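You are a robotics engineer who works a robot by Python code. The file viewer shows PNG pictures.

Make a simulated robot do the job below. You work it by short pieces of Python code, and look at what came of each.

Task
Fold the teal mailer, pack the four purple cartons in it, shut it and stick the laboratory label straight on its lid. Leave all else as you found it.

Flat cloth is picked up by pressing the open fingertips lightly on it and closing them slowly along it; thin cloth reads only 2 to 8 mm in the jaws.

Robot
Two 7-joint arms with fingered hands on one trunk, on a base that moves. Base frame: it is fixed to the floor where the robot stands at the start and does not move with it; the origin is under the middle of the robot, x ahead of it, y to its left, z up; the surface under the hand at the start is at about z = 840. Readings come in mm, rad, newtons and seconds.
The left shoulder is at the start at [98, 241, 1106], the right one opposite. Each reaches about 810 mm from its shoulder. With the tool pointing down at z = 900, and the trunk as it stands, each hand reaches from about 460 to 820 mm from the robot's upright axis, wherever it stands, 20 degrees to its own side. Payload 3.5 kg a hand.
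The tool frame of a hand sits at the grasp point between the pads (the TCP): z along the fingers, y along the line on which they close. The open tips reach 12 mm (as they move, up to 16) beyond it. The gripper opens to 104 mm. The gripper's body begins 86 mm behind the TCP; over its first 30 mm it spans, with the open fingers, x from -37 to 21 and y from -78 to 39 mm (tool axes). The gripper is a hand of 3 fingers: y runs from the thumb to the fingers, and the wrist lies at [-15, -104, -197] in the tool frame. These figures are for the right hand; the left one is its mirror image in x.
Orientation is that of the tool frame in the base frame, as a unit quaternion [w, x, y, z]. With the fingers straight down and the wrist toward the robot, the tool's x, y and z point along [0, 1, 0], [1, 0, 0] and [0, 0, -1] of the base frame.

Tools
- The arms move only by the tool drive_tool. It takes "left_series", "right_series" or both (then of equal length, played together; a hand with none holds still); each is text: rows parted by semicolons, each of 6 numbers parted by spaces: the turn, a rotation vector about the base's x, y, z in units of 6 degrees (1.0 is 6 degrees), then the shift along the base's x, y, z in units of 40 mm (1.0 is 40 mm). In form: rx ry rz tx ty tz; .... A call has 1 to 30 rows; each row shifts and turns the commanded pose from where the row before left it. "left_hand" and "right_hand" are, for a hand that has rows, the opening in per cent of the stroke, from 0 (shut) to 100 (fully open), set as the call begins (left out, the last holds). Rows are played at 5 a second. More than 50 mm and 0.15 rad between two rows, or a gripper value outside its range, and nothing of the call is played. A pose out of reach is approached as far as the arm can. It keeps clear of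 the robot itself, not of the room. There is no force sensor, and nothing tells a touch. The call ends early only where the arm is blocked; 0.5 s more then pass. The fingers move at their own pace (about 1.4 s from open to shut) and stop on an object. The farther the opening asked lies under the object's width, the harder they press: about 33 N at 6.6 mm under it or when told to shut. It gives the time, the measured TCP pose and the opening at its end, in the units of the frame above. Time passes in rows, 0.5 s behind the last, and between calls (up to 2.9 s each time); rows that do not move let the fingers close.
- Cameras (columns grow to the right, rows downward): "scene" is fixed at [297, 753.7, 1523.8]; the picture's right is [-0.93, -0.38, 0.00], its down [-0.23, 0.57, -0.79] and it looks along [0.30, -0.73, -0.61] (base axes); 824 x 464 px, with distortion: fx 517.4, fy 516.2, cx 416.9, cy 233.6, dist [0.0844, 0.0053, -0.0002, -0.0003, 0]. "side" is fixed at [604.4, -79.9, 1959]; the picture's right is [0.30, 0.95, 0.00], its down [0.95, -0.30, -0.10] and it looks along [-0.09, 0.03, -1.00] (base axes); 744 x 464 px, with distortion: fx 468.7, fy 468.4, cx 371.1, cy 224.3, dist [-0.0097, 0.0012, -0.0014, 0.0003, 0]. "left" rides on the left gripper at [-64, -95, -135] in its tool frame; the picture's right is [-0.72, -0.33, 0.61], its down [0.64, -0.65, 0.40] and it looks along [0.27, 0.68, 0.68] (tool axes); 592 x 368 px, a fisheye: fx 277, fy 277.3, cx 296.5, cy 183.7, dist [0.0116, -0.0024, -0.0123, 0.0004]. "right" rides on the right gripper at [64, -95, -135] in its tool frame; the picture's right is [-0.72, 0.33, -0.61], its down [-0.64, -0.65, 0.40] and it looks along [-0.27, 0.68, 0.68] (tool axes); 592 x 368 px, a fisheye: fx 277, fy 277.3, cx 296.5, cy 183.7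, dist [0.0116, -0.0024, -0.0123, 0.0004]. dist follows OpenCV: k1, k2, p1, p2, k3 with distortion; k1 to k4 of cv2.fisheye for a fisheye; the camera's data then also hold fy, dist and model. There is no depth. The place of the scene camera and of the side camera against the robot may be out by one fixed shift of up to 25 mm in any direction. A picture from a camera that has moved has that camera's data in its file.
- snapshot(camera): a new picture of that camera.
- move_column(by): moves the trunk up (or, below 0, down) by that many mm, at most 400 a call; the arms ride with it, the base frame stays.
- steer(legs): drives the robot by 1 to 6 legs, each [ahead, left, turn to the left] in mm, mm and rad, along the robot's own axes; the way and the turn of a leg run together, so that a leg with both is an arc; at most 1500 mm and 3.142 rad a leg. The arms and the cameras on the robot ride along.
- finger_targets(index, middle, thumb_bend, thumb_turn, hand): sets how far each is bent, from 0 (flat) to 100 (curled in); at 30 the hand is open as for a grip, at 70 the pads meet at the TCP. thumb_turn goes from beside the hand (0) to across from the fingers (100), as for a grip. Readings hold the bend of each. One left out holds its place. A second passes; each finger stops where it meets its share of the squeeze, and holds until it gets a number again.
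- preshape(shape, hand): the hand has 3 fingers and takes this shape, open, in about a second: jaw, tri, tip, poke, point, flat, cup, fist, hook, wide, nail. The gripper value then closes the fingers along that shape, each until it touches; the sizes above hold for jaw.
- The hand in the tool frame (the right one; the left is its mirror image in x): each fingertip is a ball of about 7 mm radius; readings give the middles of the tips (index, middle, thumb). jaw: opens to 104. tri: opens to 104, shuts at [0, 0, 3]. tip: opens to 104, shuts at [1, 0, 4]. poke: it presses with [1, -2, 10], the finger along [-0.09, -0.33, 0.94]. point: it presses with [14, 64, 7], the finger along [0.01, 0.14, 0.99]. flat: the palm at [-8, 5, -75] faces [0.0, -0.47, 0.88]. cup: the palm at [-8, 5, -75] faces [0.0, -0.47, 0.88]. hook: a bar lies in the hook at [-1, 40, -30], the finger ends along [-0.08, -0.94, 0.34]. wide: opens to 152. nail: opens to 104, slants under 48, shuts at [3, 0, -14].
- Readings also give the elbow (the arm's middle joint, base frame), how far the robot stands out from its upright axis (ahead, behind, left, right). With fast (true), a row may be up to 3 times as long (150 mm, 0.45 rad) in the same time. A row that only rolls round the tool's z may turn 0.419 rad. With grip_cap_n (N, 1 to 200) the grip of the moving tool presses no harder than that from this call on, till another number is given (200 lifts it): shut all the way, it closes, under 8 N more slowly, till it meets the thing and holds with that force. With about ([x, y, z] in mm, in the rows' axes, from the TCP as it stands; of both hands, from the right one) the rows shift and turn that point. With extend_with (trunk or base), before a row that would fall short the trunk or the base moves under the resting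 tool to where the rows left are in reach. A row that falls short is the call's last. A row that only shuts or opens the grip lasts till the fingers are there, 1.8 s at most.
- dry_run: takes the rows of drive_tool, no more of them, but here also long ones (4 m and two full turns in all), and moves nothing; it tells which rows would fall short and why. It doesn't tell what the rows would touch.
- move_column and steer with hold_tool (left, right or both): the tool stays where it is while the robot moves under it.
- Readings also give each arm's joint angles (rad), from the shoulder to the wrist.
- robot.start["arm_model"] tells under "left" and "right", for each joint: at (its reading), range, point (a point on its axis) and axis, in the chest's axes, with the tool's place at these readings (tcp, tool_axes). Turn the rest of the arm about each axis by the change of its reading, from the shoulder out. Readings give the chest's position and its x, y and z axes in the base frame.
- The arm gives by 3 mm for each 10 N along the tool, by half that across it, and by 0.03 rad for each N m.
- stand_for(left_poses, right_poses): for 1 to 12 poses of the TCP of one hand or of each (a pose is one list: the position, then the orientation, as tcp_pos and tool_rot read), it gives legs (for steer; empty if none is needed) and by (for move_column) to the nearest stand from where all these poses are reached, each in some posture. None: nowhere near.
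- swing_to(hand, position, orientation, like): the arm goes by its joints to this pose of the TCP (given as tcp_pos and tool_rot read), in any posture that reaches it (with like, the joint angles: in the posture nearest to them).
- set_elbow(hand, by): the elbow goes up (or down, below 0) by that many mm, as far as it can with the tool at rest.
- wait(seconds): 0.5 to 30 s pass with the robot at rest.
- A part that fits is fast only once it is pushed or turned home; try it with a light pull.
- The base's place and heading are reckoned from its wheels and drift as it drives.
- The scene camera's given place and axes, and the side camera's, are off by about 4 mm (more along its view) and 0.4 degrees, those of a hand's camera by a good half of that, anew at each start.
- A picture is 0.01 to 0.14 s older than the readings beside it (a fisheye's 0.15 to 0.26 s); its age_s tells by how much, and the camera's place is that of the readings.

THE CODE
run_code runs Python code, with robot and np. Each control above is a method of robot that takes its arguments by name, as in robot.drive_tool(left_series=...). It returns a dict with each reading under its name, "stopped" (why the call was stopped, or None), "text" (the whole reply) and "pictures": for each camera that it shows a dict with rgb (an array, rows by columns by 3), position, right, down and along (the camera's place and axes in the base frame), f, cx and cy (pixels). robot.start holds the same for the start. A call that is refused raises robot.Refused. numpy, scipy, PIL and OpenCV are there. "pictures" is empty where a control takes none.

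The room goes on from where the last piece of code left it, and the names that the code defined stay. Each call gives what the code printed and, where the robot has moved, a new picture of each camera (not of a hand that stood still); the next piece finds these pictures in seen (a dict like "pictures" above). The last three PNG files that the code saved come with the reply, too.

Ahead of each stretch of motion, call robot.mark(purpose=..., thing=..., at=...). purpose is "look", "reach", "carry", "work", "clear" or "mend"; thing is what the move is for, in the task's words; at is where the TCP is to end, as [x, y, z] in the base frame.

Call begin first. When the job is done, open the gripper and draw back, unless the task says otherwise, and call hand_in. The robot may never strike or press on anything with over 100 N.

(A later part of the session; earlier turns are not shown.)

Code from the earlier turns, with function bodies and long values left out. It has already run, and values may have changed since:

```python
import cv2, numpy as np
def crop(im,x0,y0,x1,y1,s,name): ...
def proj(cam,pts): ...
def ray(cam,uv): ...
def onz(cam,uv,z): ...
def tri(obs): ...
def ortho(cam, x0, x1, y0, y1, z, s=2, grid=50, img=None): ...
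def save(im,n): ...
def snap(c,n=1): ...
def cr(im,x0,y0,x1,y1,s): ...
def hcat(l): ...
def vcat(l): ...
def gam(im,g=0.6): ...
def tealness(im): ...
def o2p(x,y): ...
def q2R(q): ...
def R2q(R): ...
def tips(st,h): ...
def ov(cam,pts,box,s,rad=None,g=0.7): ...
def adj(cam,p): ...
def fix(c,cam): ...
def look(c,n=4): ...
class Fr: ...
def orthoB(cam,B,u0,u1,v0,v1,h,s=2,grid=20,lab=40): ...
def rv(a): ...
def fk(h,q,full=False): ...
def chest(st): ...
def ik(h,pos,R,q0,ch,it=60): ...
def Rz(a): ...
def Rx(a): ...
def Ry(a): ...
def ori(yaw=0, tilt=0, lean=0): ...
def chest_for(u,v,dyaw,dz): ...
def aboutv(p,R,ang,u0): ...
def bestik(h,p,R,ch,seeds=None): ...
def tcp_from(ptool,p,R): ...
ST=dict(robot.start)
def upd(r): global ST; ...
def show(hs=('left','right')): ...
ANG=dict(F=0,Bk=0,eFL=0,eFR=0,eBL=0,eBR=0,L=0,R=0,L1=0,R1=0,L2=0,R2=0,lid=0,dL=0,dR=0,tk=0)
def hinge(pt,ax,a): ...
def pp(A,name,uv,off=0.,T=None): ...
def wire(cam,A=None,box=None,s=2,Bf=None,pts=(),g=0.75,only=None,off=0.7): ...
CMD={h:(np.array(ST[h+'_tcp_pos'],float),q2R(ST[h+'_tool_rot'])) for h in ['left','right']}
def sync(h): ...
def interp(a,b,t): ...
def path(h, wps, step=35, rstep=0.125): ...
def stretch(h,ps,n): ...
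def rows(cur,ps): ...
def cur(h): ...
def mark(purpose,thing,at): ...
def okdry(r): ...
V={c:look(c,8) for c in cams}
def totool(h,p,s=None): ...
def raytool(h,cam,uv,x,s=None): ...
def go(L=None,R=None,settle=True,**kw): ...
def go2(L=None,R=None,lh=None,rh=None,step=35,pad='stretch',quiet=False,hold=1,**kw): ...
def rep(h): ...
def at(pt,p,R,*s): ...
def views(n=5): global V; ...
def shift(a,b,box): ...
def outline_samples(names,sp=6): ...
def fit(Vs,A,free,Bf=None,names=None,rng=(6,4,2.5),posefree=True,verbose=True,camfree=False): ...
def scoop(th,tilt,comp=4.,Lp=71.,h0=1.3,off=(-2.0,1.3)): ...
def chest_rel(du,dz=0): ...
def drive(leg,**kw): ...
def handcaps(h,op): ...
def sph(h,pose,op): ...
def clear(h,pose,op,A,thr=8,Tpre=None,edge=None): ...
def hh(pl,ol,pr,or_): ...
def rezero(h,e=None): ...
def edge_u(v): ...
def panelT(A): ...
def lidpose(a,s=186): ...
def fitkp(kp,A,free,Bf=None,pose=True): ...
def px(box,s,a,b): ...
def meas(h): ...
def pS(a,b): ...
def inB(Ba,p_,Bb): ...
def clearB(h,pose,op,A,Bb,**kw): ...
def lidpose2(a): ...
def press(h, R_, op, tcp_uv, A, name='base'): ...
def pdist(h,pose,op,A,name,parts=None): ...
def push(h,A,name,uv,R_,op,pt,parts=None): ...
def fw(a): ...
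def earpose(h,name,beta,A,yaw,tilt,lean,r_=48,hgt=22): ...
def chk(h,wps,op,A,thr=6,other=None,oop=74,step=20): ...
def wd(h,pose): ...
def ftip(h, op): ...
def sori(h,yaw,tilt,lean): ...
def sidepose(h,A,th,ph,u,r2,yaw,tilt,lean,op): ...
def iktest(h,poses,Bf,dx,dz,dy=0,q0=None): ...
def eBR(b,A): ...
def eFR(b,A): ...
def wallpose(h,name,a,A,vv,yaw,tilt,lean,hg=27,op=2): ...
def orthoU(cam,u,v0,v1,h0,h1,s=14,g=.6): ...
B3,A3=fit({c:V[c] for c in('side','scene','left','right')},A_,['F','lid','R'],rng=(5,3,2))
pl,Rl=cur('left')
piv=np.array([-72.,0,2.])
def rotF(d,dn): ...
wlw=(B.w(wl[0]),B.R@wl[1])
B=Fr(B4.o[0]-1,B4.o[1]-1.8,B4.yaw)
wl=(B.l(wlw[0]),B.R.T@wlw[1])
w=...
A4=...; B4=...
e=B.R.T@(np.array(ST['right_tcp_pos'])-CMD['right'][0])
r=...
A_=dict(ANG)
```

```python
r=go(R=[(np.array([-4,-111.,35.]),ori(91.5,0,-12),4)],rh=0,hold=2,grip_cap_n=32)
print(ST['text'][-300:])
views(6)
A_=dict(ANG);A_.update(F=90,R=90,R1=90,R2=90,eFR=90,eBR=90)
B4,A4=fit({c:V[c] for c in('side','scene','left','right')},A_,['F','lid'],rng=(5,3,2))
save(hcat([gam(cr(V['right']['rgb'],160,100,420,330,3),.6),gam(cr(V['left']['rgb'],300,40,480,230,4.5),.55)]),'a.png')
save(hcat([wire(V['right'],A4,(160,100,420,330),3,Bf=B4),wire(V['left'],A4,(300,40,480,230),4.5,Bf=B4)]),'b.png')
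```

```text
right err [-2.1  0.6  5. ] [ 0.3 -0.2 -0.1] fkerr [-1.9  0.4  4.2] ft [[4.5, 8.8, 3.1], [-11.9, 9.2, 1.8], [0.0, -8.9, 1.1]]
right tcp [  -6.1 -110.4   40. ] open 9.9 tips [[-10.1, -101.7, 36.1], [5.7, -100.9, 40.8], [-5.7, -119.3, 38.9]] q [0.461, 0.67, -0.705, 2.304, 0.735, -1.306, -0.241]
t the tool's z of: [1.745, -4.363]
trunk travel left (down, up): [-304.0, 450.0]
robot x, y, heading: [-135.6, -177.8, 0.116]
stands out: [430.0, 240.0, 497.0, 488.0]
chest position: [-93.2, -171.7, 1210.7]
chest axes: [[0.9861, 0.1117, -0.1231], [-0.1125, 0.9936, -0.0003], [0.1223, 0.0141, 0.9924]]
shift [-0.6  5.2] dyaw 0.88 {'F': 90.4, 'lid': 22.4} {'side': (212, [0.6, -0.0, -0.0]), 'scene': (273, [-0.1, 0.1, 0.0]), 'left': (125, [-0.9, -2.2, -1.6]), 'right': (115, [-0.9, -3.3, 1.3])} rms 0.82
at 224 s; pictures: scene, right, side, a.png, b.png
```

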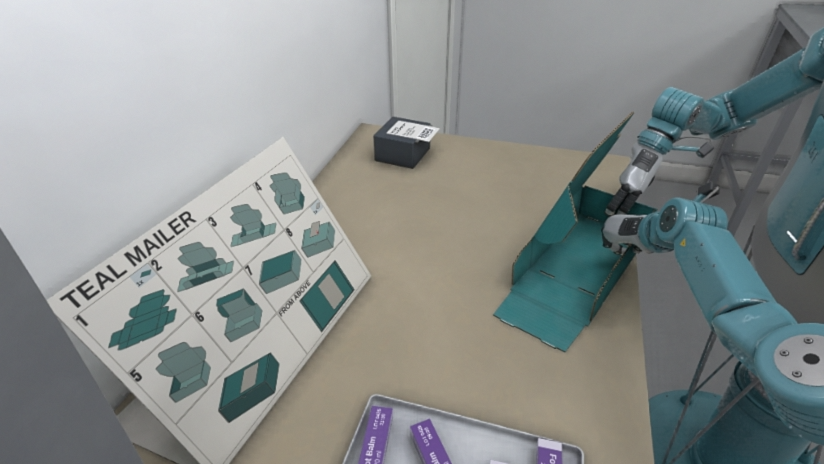

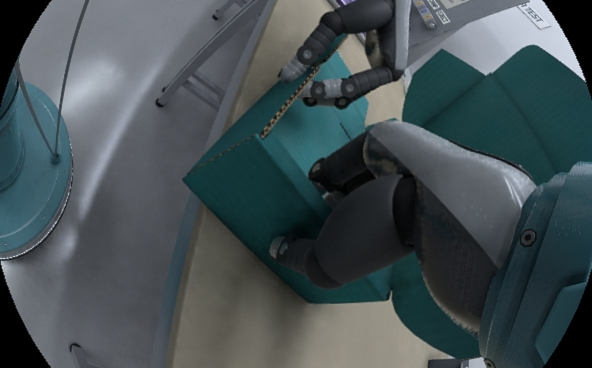

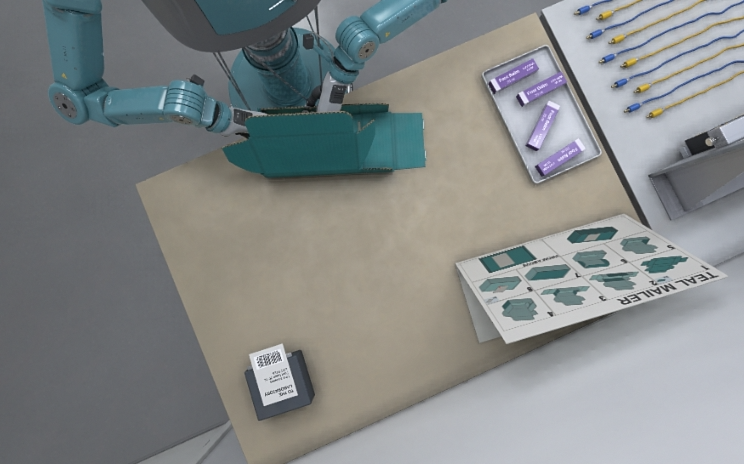

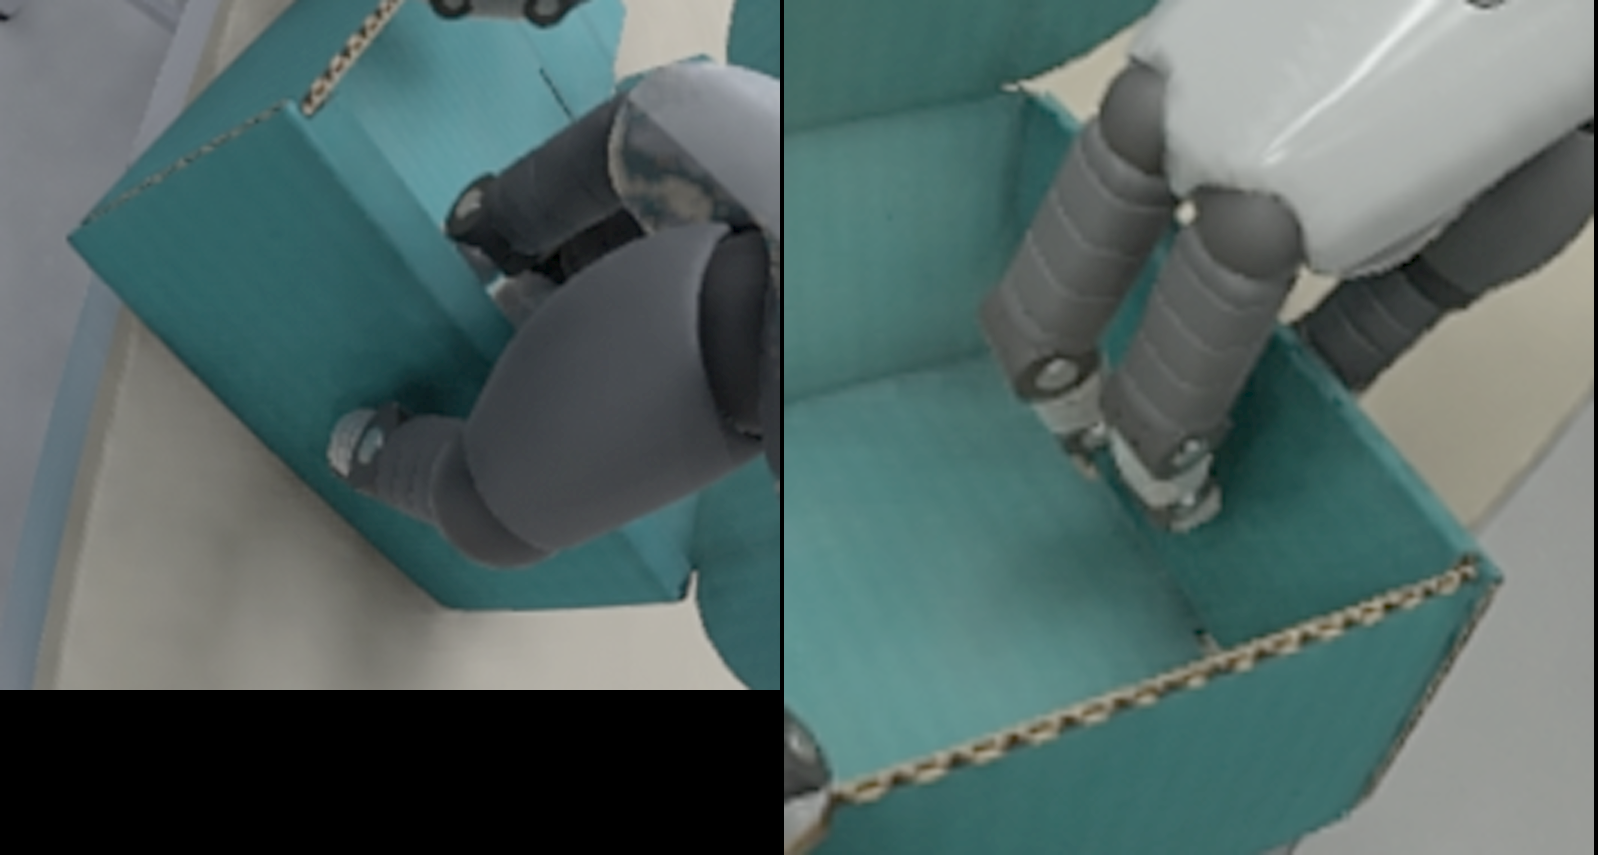

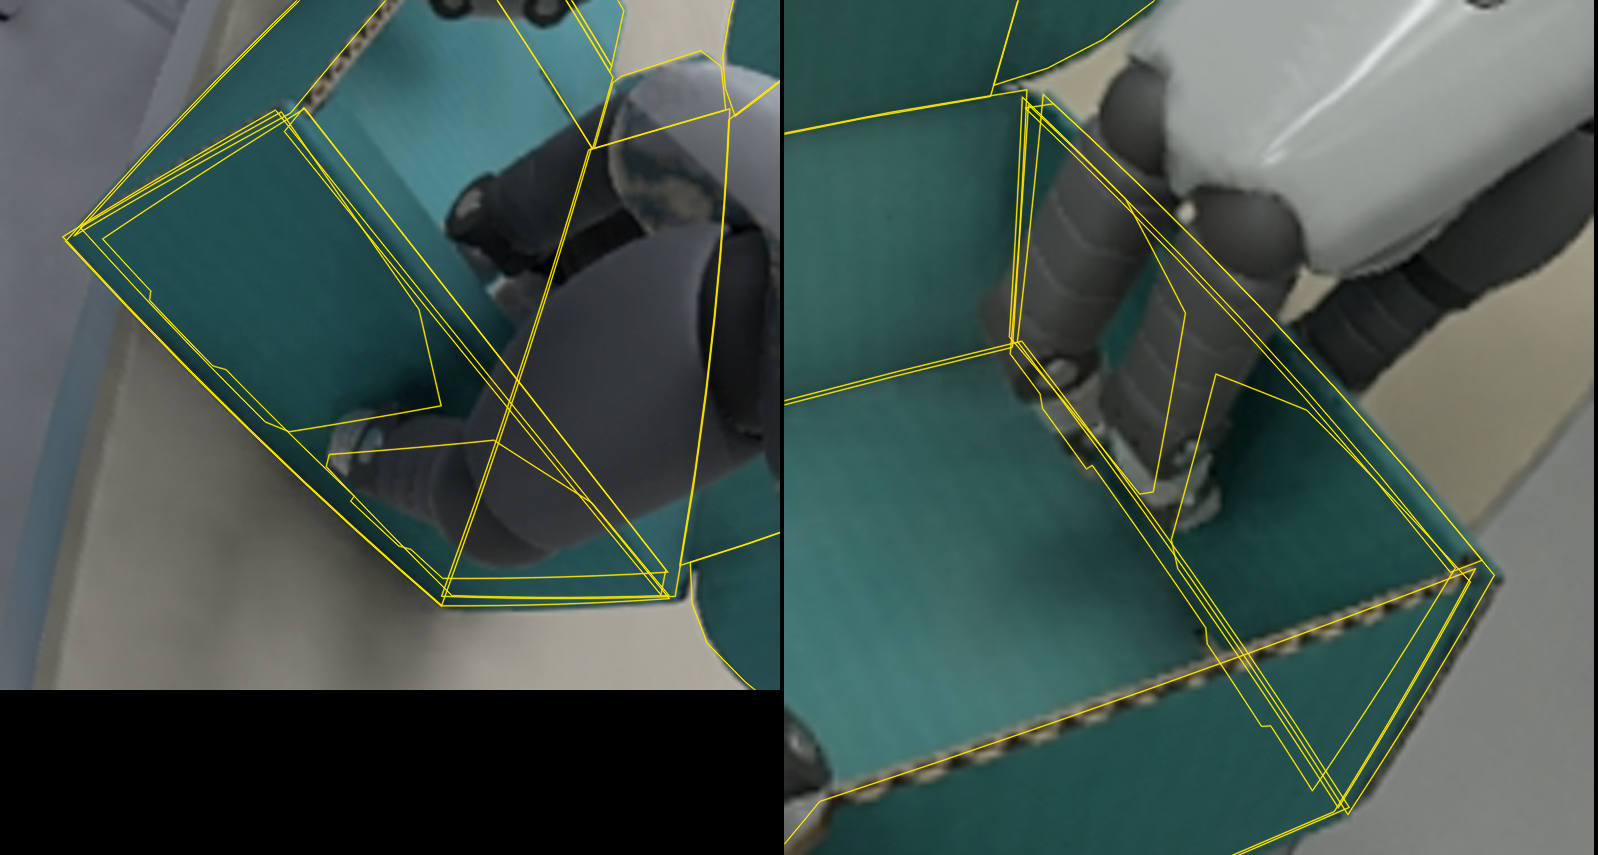

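```python
pr,Rr=cur('right')
r=go(R=[(pr+[0,0,-4],Rr,2)],hold=1)
mark('clear','right side wall of the teal mailer',pr+[0,2,8])
r=go(R=[(pr+[0,1,4.5],Rr,9)],hold=0,quiet=True)
r=go(R=[(pr+[0,2,7],Rr,2)],rh=40,hold=2)
views(6)
save(hcat([gam(cr(V['right']['rgb'],160,100,420,330,3),.6),gam(cr(V['left']['rgb'],300,40,480,230,4.5),.55)]),'a.png')
```

```text
right err [-1.8  0.9  7.5] [ 0.3 -0.2 -0.2] fkerr [-1.1  1.2  7.9] ft [[6.0, 9.1, 2.3], [-10.3, 10.2, 2.3], [0.0, -8.9, 1.1]]
right tcp [  -5.8 -110.1   38.5] open 9.8 tips [[-11.4, -101.1, 35.0], [4.5, -99.7, 38.5], [-5.3, -119.0, 37.4]] q [0.459, 0.668, -0.705, 2.3, 0.731, -1.302, -0.241]
right err [-0.4  1.4  1.9] [-0. -0.  0.] fkerr [0.1 1.6 1.9] ft [[6.0, 36.5, 4.8], [-11.3, 32.1, 3.9], [-0.1, -28.0, 3.7]]
right tcp [  -4.4 -107.6   43.9] open 46.9 tips [[-10.2, -71.3, 38.0], [6.6, -75.2, 42.4], [-2.8, -135.6, 40.3]] q [0.478, 0.661, -0.705, 2.306, 0.742, -1.326, -0.232]
at 228 s; pictures: scene, right, side, a.png
```

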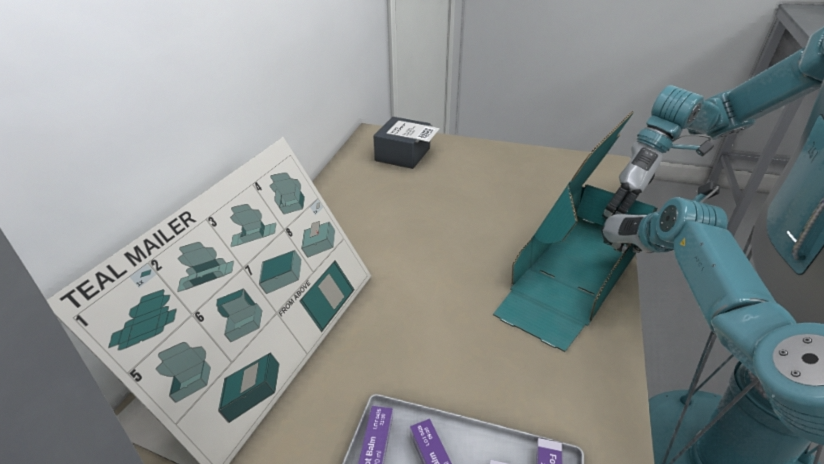

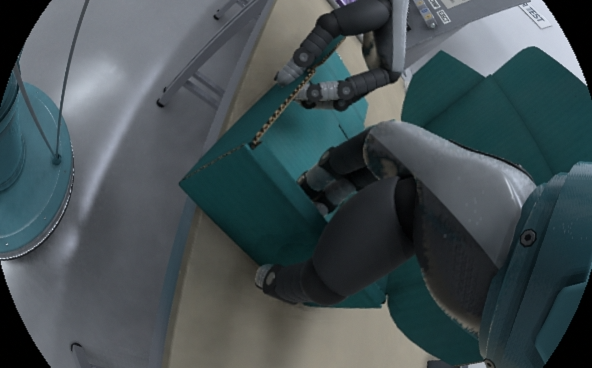

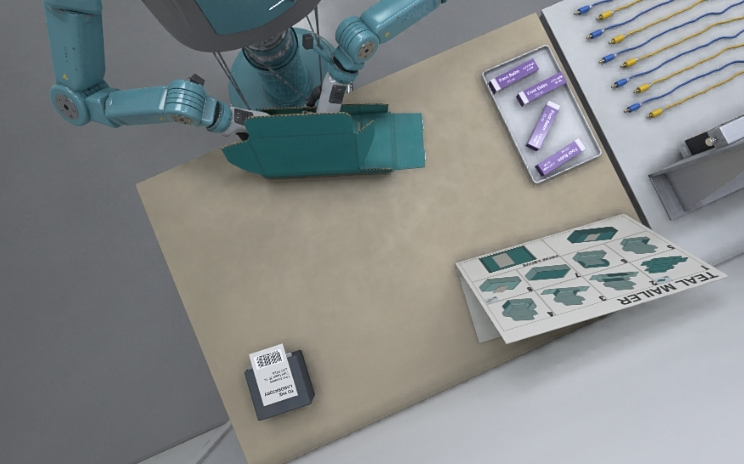

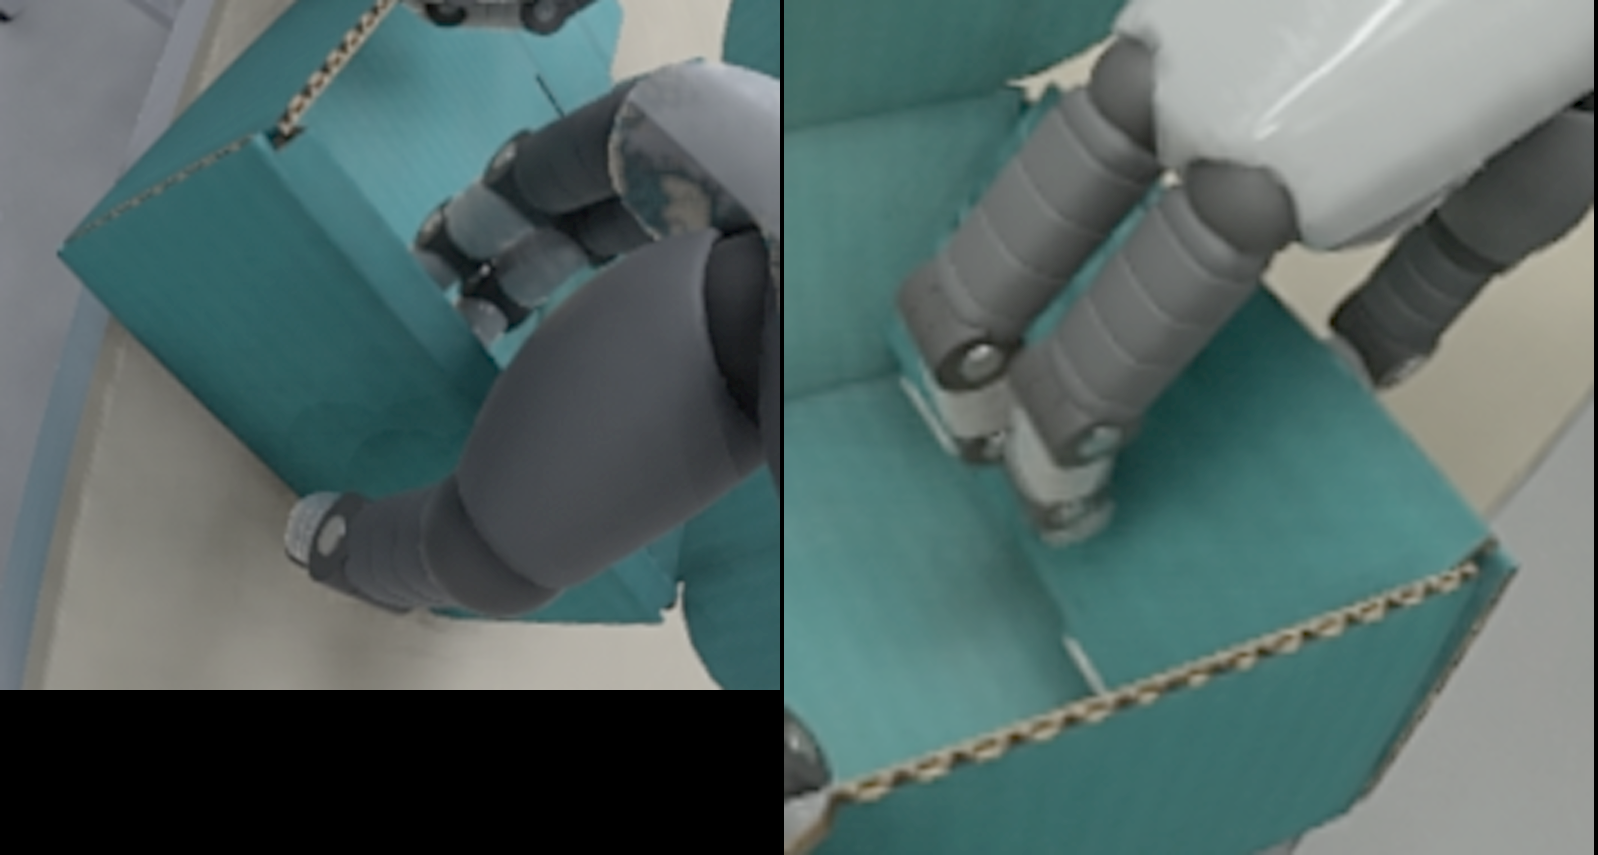

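```python
mark('mend','right inner wall of the teal mailer: press it out against the ears',(-4,-110,25))
Rr=ori(92,0,-10)
r=go(R=[(np.array([-3,-107.,35.]),Rr,5),(np.array([-3,-107.,24.]),Rr,4)],rh=20,hold=1,grip_cap_n=200)
r=go(R=[(np.array([-3,-111.,24.5]),Rr,2)],rh=0,hold=3)
views(8);VP=V
save(hcat([gam(cr(V['right']['rgb'],160,100,420,330,3),.6),gam(cr(V['left']['rgb'],340,100,440,205,8),.5)]),'a.png')
```

```text
right err [-0.1 -0.1  0.1] [-0.  -0.1 -0.1] fkerr [ 1.5 -1.  -0.2] ft [[5.8, 10.8, 2.0], [-11.1, 11.8, 2.6], [-0.4, -12.2, 1.4]]
right tcp [  -3.1 -107.1   24.1] open 19.6 tips [[-8.8, -96.5, 21.1], [7.9, -94.9, 23.5], [-2.1, -119.2, 22.8]] q [0.457, 0.663, -0.712, 2.241, 0.766, -1.271, -0.274]
right err [0.9 1.3 0.4] [ 0.3 -0.1 -0.4] fkerr [2.5 0.9 1.2] ft [[12.0, 8.1, 3.7], [-9.8, 9.2, 3.3], [2.1, -10.5, 2.2]]
right tcp [  -2.1 -109.7   24.9] open 6.0 tips [[-13.4, -101.9, 19.2], [7.9, -100.2, 23.4], [-3.4, -120.2, 22.3]] q [0.452, 0.674, -0.703, 2.248, 0.773, -1.264, -0.272]
at 232 s; pictures: scene, right, side, a.png
```

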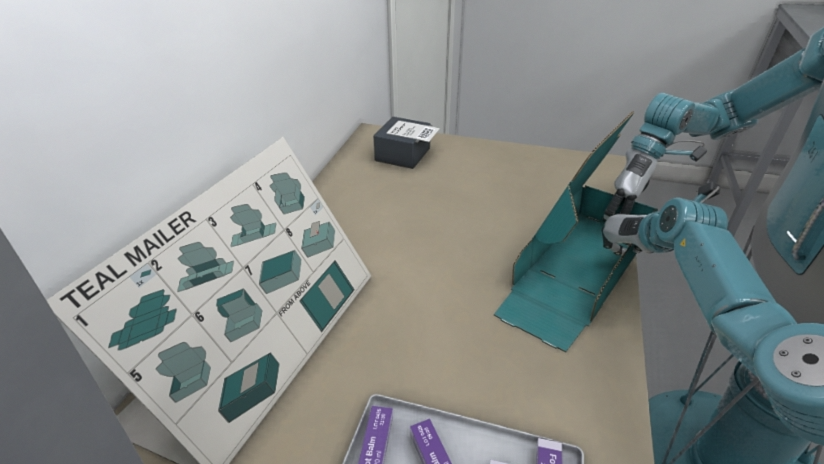

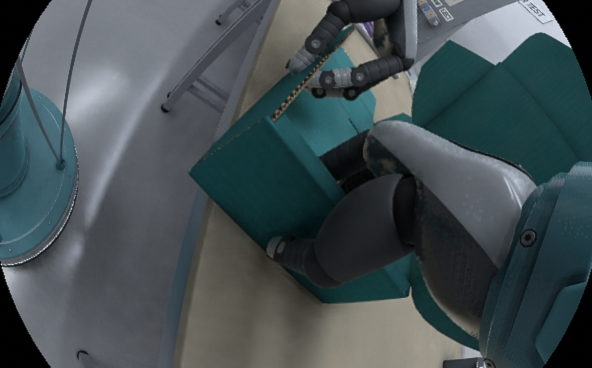

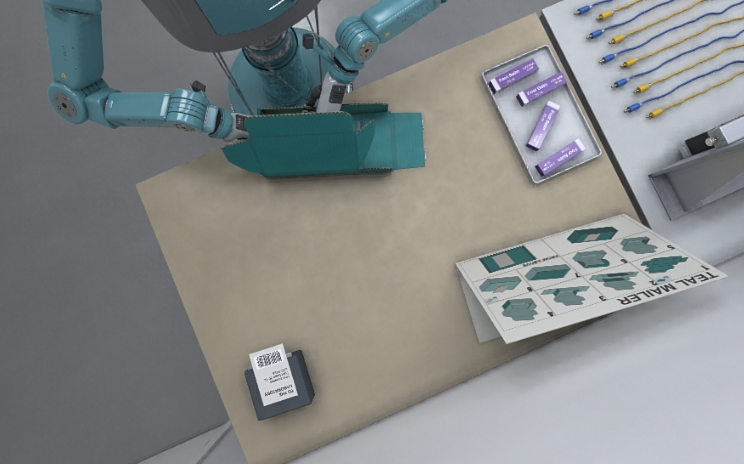

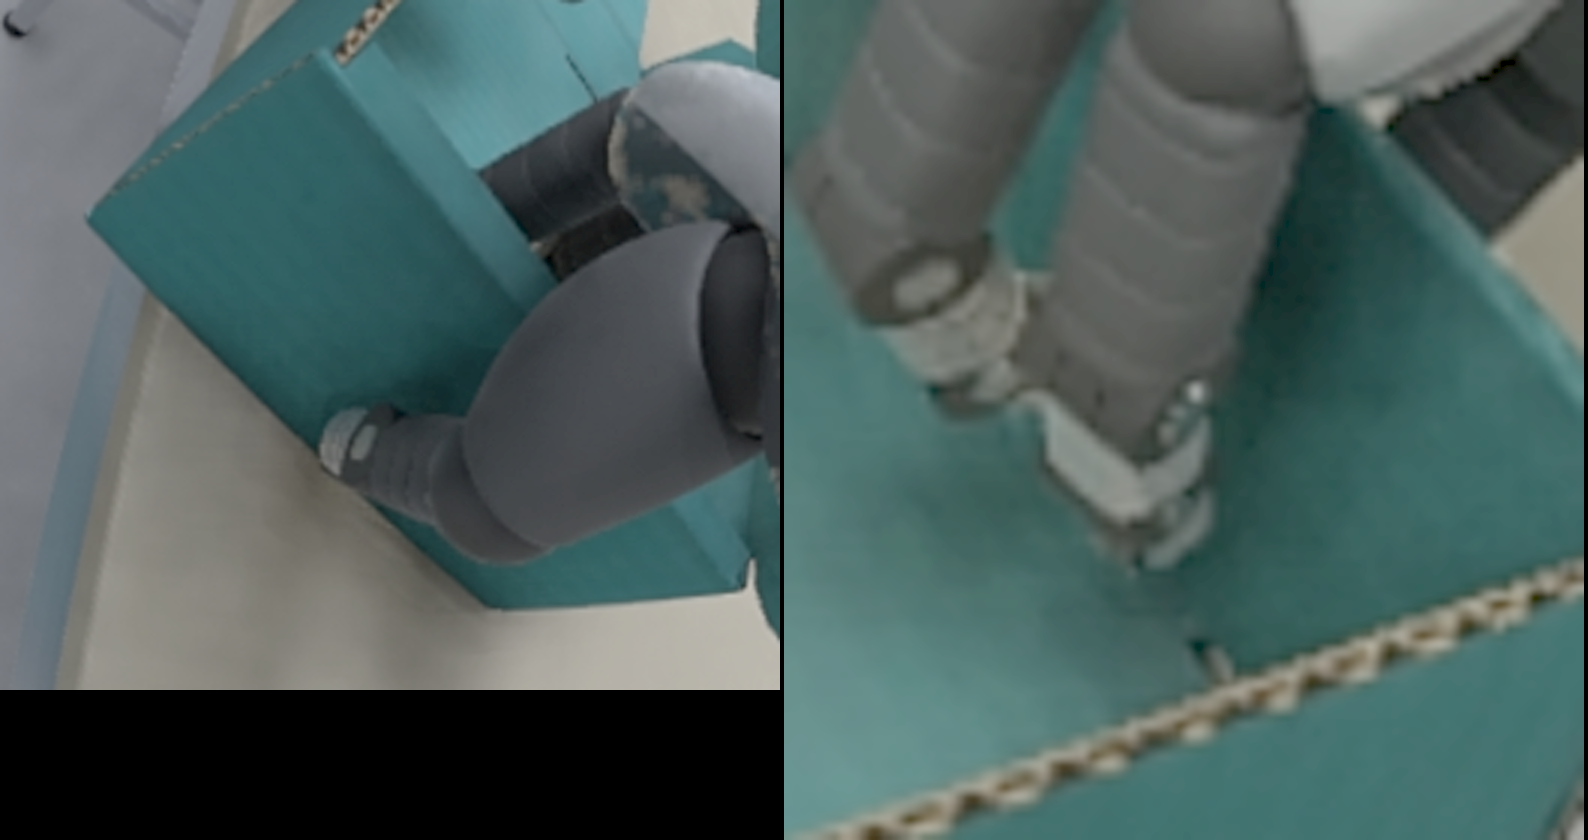

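```python
pr,Rr=cur('right')
r=go(R=[(pr+[0,0.5,-12],Rr,3)],hold=2)
views(8)
save(hcat([gam(cr(VP['left']['rgb'],370,150,420,205,14),.45),gam(cr(V['left']['rgb'],370,150,420,205,14),.45)]),'a.png')
save(hcat([gam(cr(VP['left']['rgb'],420,130,480,200,11),.55),gam(cr(V['left']['rgb'],420,130,480,200,11),.55)]),'b.png')
save(hcat([gam(cr(VP['right']['rgb'],245,85,325,165,9),.55),gam(cr(V['right']['rgb'],245,85,325,165,9),.55)]),'c.png')
```

```text
right err [-0.1  1.1 11.4] [ 0.7 -0.5 -0.3] fkerr [-0.1  1.6 10.3] ft [[5.9, 8.6, 3.0], [-10.0, 7.4, 2.9], [1.0, -9.3, 2.8]]
right tcp [  -3.1 -109.4   23.9] open 6.0 tips [[-8.6, -101.0, 20.0], [7.1, -101.7, 23.0], [-3.2, -118.7, 20.8]] q [0.445, 0.675, -0.705, 2.244, 0.77, -1.246, -0.283]
at 233 s; pictures: scene, side, a.png, b.png, c.png
```

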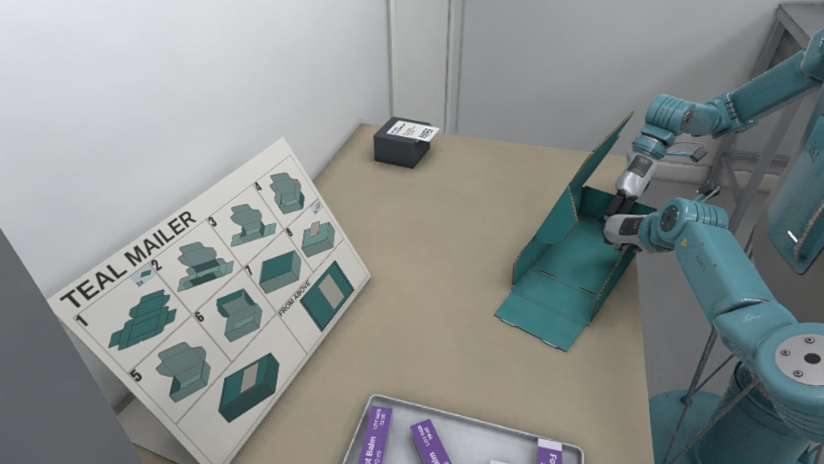

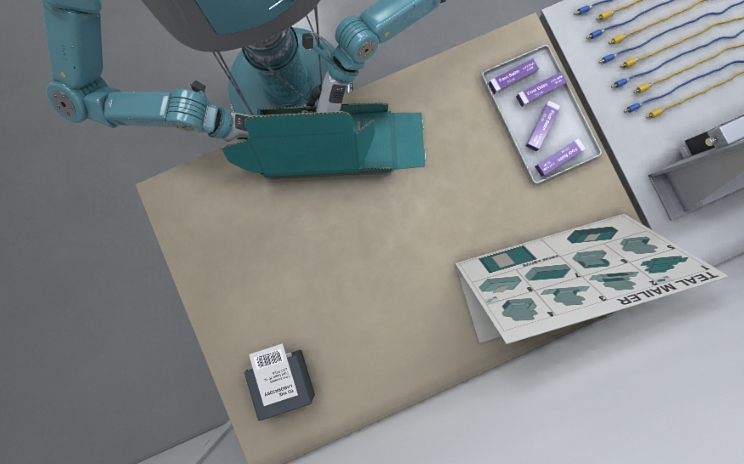

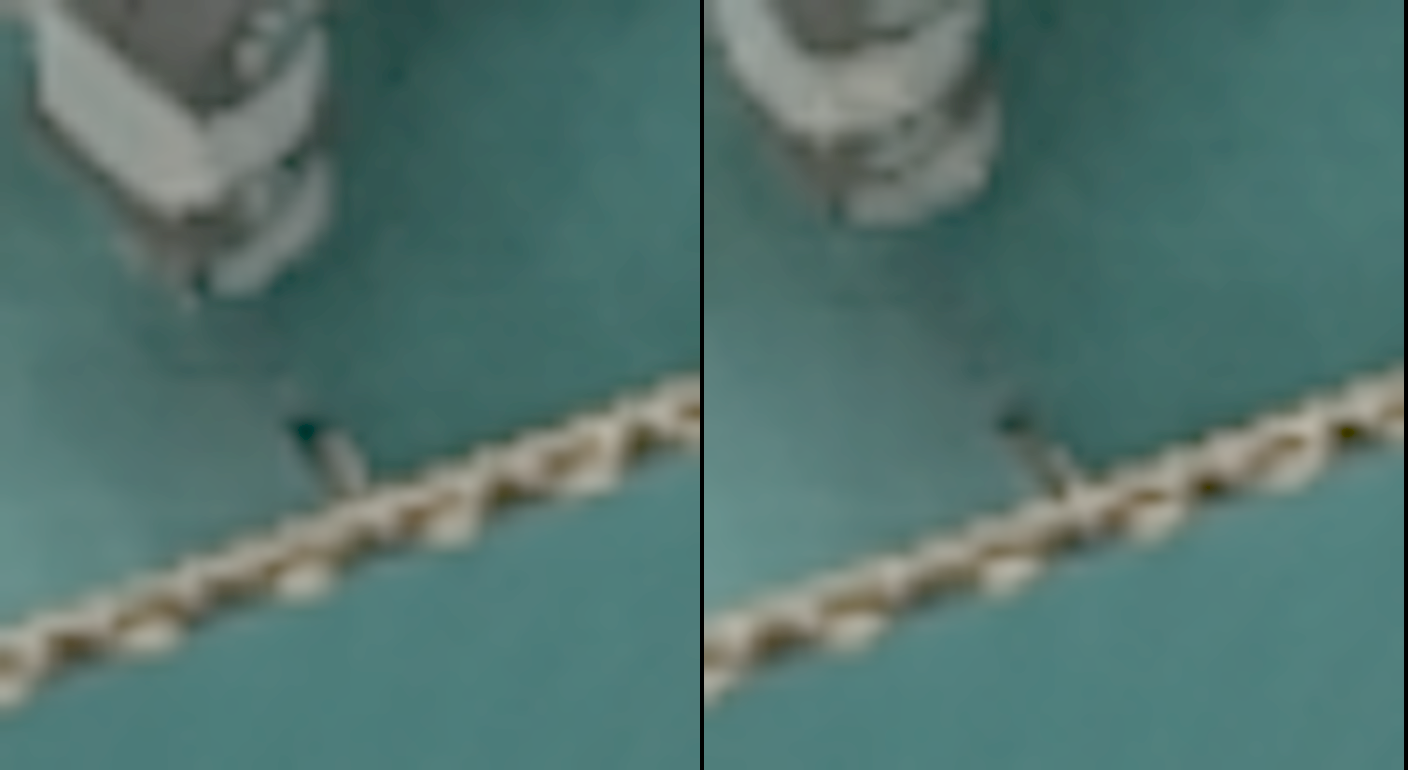

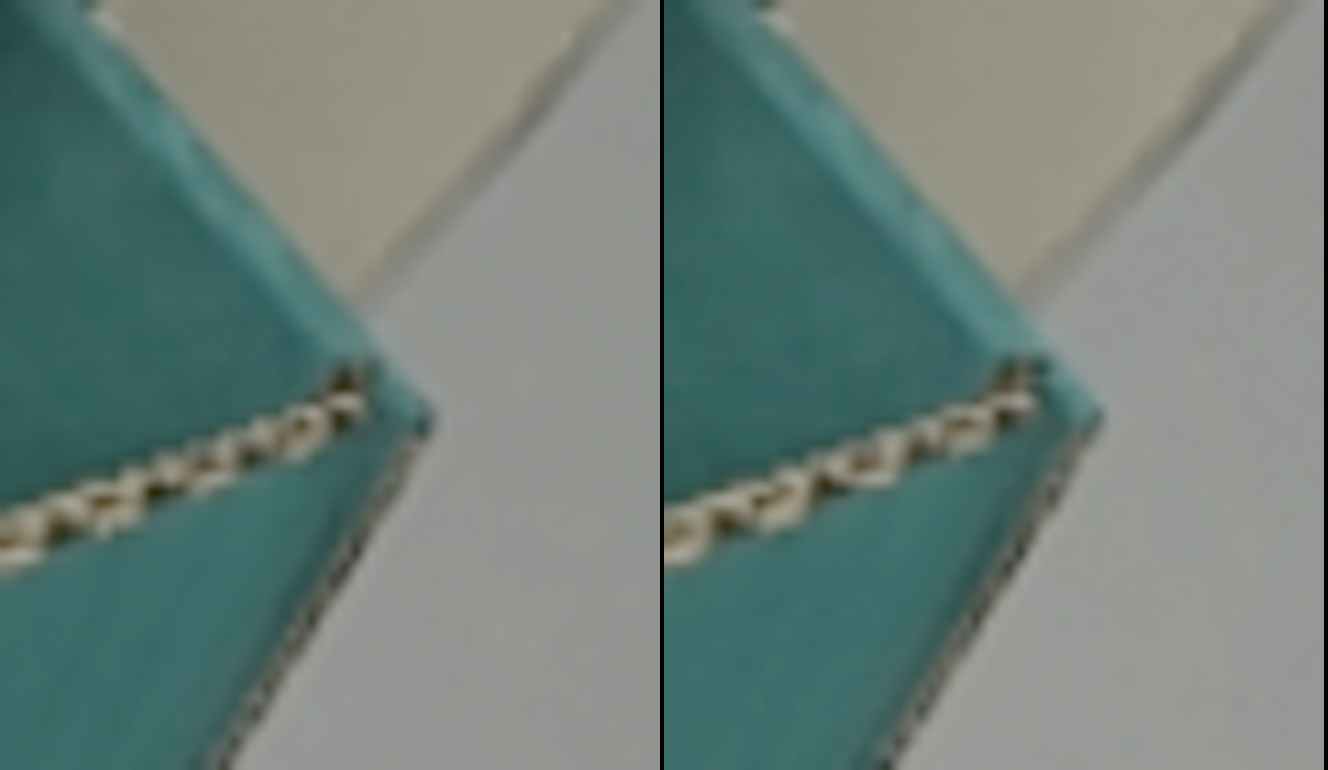

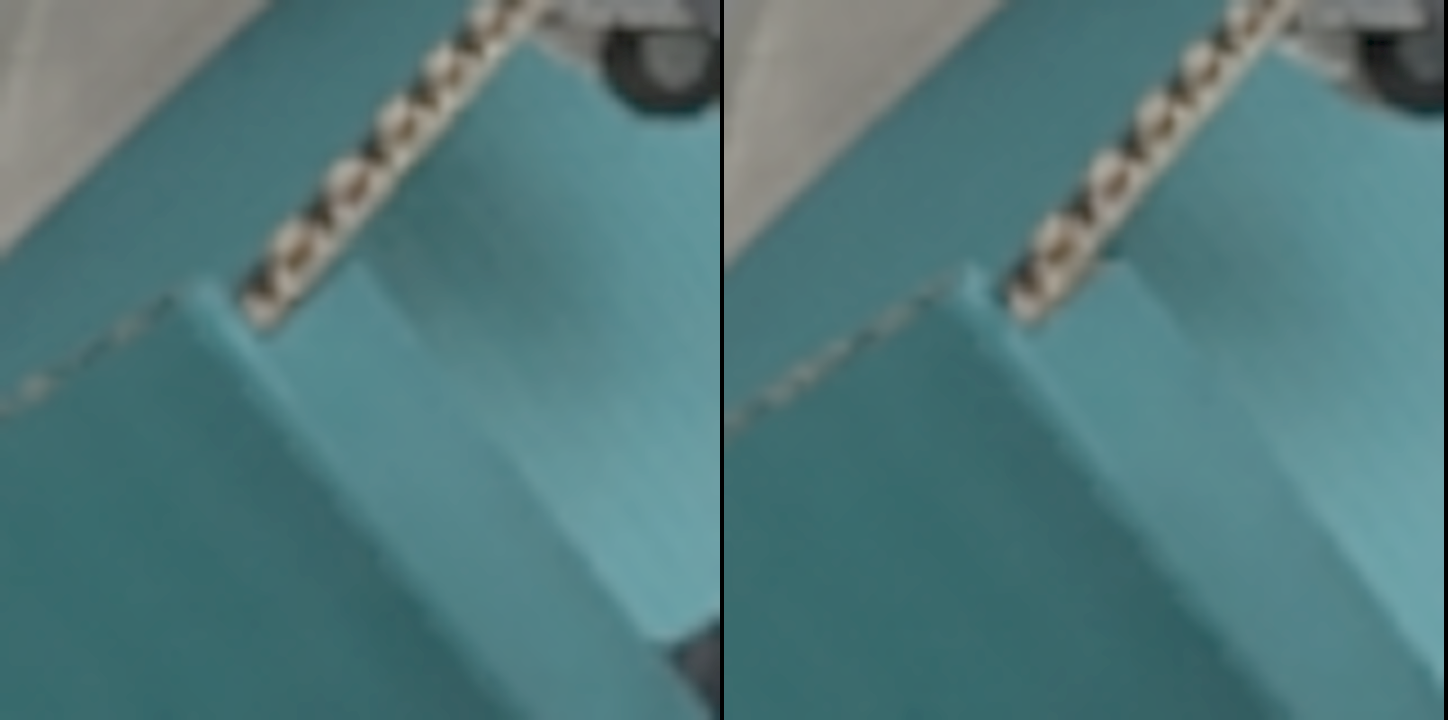

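```python
A_=dict(ANG);A_.update(F=90,R=90,R1=90,R2=90,eFR=90,eBR=90)
B4,A4=fit({c:V[c] for c in('side','scene','left','right')},A_,['F','lid','Bk'],rng=(4,3,2))
for nm,VV in(('before',VP),('after',V)):
    for r1 in(60,70,80,90,100):
        a=dict(A4);a.update(R1=r1,R2=180-r1)
        q=proj(VV['right'],B4.w(np.array([pp(a,'R1',(-70,-188.5),-2.3),pp(a,'R1',(-70,-195.5),-2.3),pp(a,'F',(-143.5,-114.5)),pp(a,'F',(-143.5,-95))])))
        d=q[1]-q[0];e=q[3]-q[2];print(nm,r1,round(np.degrees(np.arctan2(-d[1],d[0])),1),round(np.linalg.norm(d),1),round(np.degrees(np.arctan2(-e[1],e[0])),1))
save(hcat([wire(V['left'],A4,(290,30,380,130),8,Bf=B4,g=.5),gam(cr(V['left']['rgb'],290,30,380,130,8),.5)]),'a.png')
save(hcat([wire(V['right'],A4,(350,230,450,330),7,Bf=B4,g=.5),gam(cr(V['right']['rgb'],350,230,450,330,7),.5)]),'b.png')
```

```text
shift [-1.6  4.2] dyaw 0.92 {'F': 90.6, 'lid': 25.5, 'Bk': 83.8} {'side': (207, [0.8, 0.0, -0.0]), 'scene': (274, [-0.1, 0.0, -0.0]), 'left': (123, [-0.2, -0.3, -1.1]), 'right': (148, [-1.0, -1.8, 2.7])} rms 0.78
before 60 42.3 15.0 48.5
before 70 44.2 13.5 48.5
before 80 46.7 11.8 48.5
before 90 50.1 9.7 48.5
before 100 55.4 7.4 48.5
after 60 42.1 14.9 49.1
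after 70 44.3 13.4 49.1
after 80 47.0 11.6 49.1
after 90 50.7 9.5 49.1
after 100 56.5 7.3 49.1
at 233 s; pictures: a.png, b.png
```

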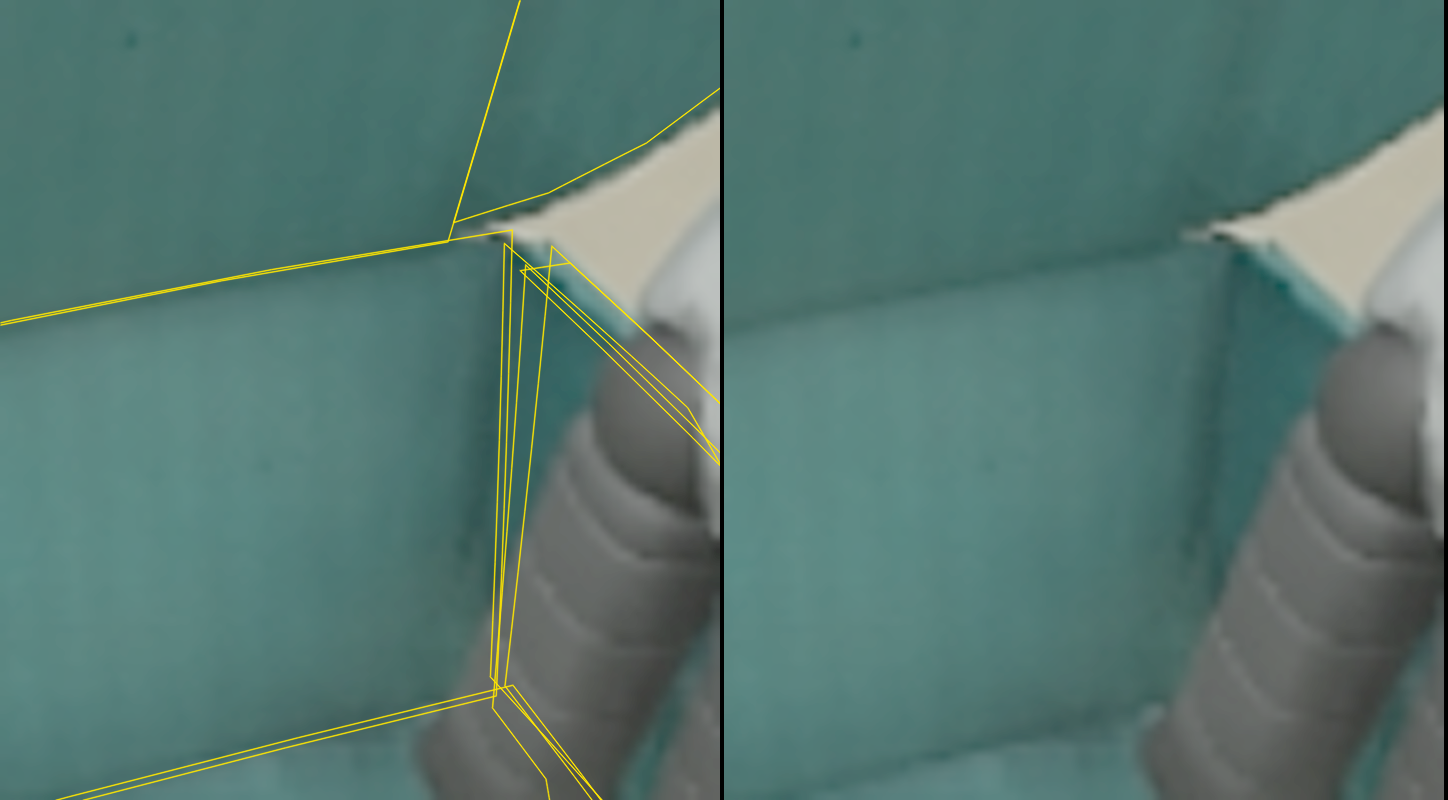

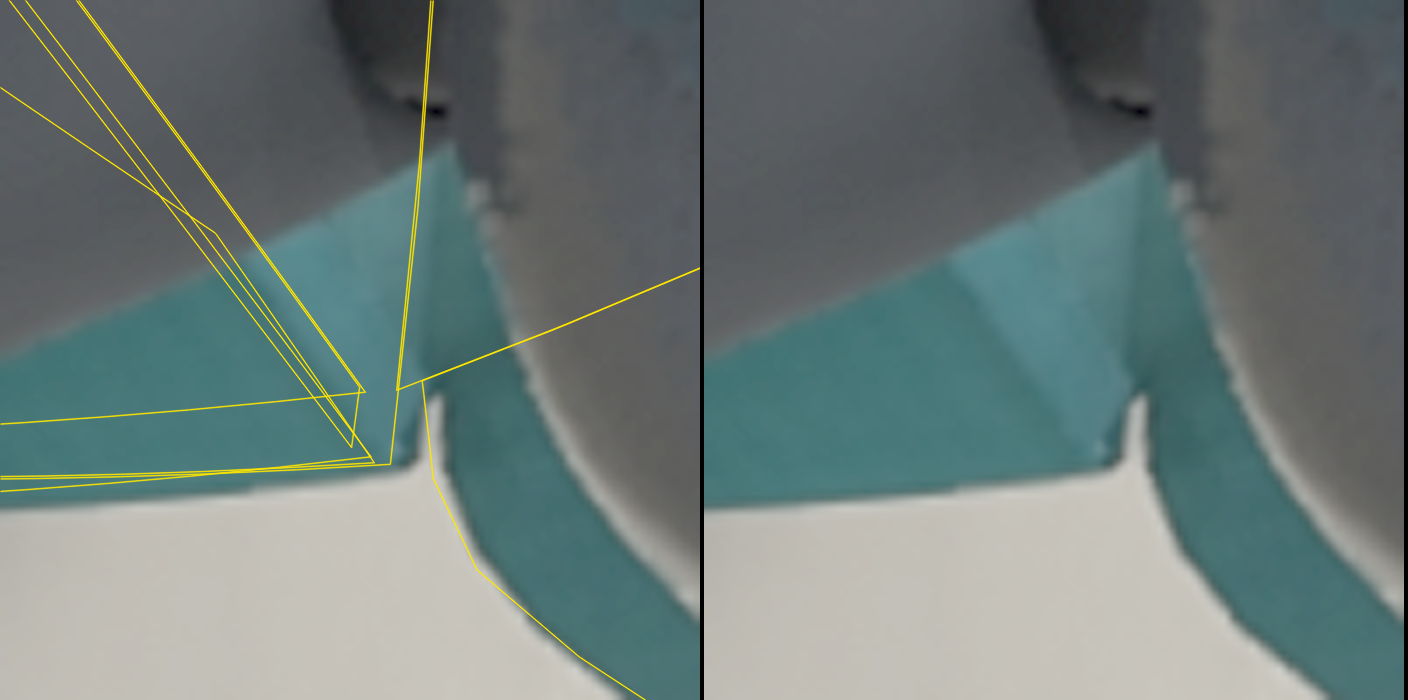

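```python
VP2=V
pr,Rr=cur('right');pm,Rm=meas('right')
Q=Rx(-14);piv=pm+Rm@np.array([0,0,3.]);pn=piv+Q@(pm-piv)
ps=(pn+[0,0,-10],Q@Rr)
A_=dict(A4);sh=B.l(B4.o)
print(pn,(pn+ps[1]@[-15,-104,-197]).round(),clear('right',(pn-sh,ps[1]),7,A_,12),hh(cur('left'),2,(pn,ps[1]),7))
r=go(R=[ps],dry=True)
if 'short' not in r['text']:
    w=[interp((pr,Rr),ps,t) for t in(.25,.5,.75,1)]
    go(R=w,hold=2);views(8)
    save(hcat([gam(cr(VP2['left']['rgb'],370,150,420,205,14),.45),gam(cr(V['left']['rgb'],370,150,420,205,14),.45)]),'a.png')
    save(hcat([gam(cr(VP2['left']['rgb'],420,130,480,200,11),.55),gam(cr(V['left']['rgb'],420,130,480,200,11),.55)]),'b.png')
```

```text
[  -3.05664817 -108.73402336   23.82538607] [ -19. -163.  240.] {'base': ('i', 7.6, 'in'), 'eBR': ('t', 2.2, 'out'), 'eFR': ('t', 0.5, 'out'), 'R': ('t', -3.1, 'out'), 'R1': ('t', 7.5, 'in'), 'R2': ('i', -1.9, 'out'), 'table': ('i', 9.9)} ('i', 'm', 50.5)
dry 2 rows: every row is in reach
right fingertips at the last pose, as now bent (base frame): [[250.0, -231.0, 848.0], [266.0, -234.0, 851.0], [251.0, -247.0, 854.0]]
right err [1.5 2.6 9.7] [ 0.5 -0.6 -0. ] fkerr [1.1 3.5 9.2] ft [[7.0, 6.2, 2.3], [-10.0, 6.7, 0.5], [2.3, -11.8, 1.8]]
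right tcp [  -1.6 -106.1   23.5] open 6.2 tips [[-8.3, -101.1, 18.6], [8.1, -99.0, 23.2], [-3.2, -118.2, 24.1]] q [0.623, 0.534, -0.833, 2.168, 0.71, -1.569, -0.206]
at 234 s; pictures: scene, right, side, a.png, b.png
```

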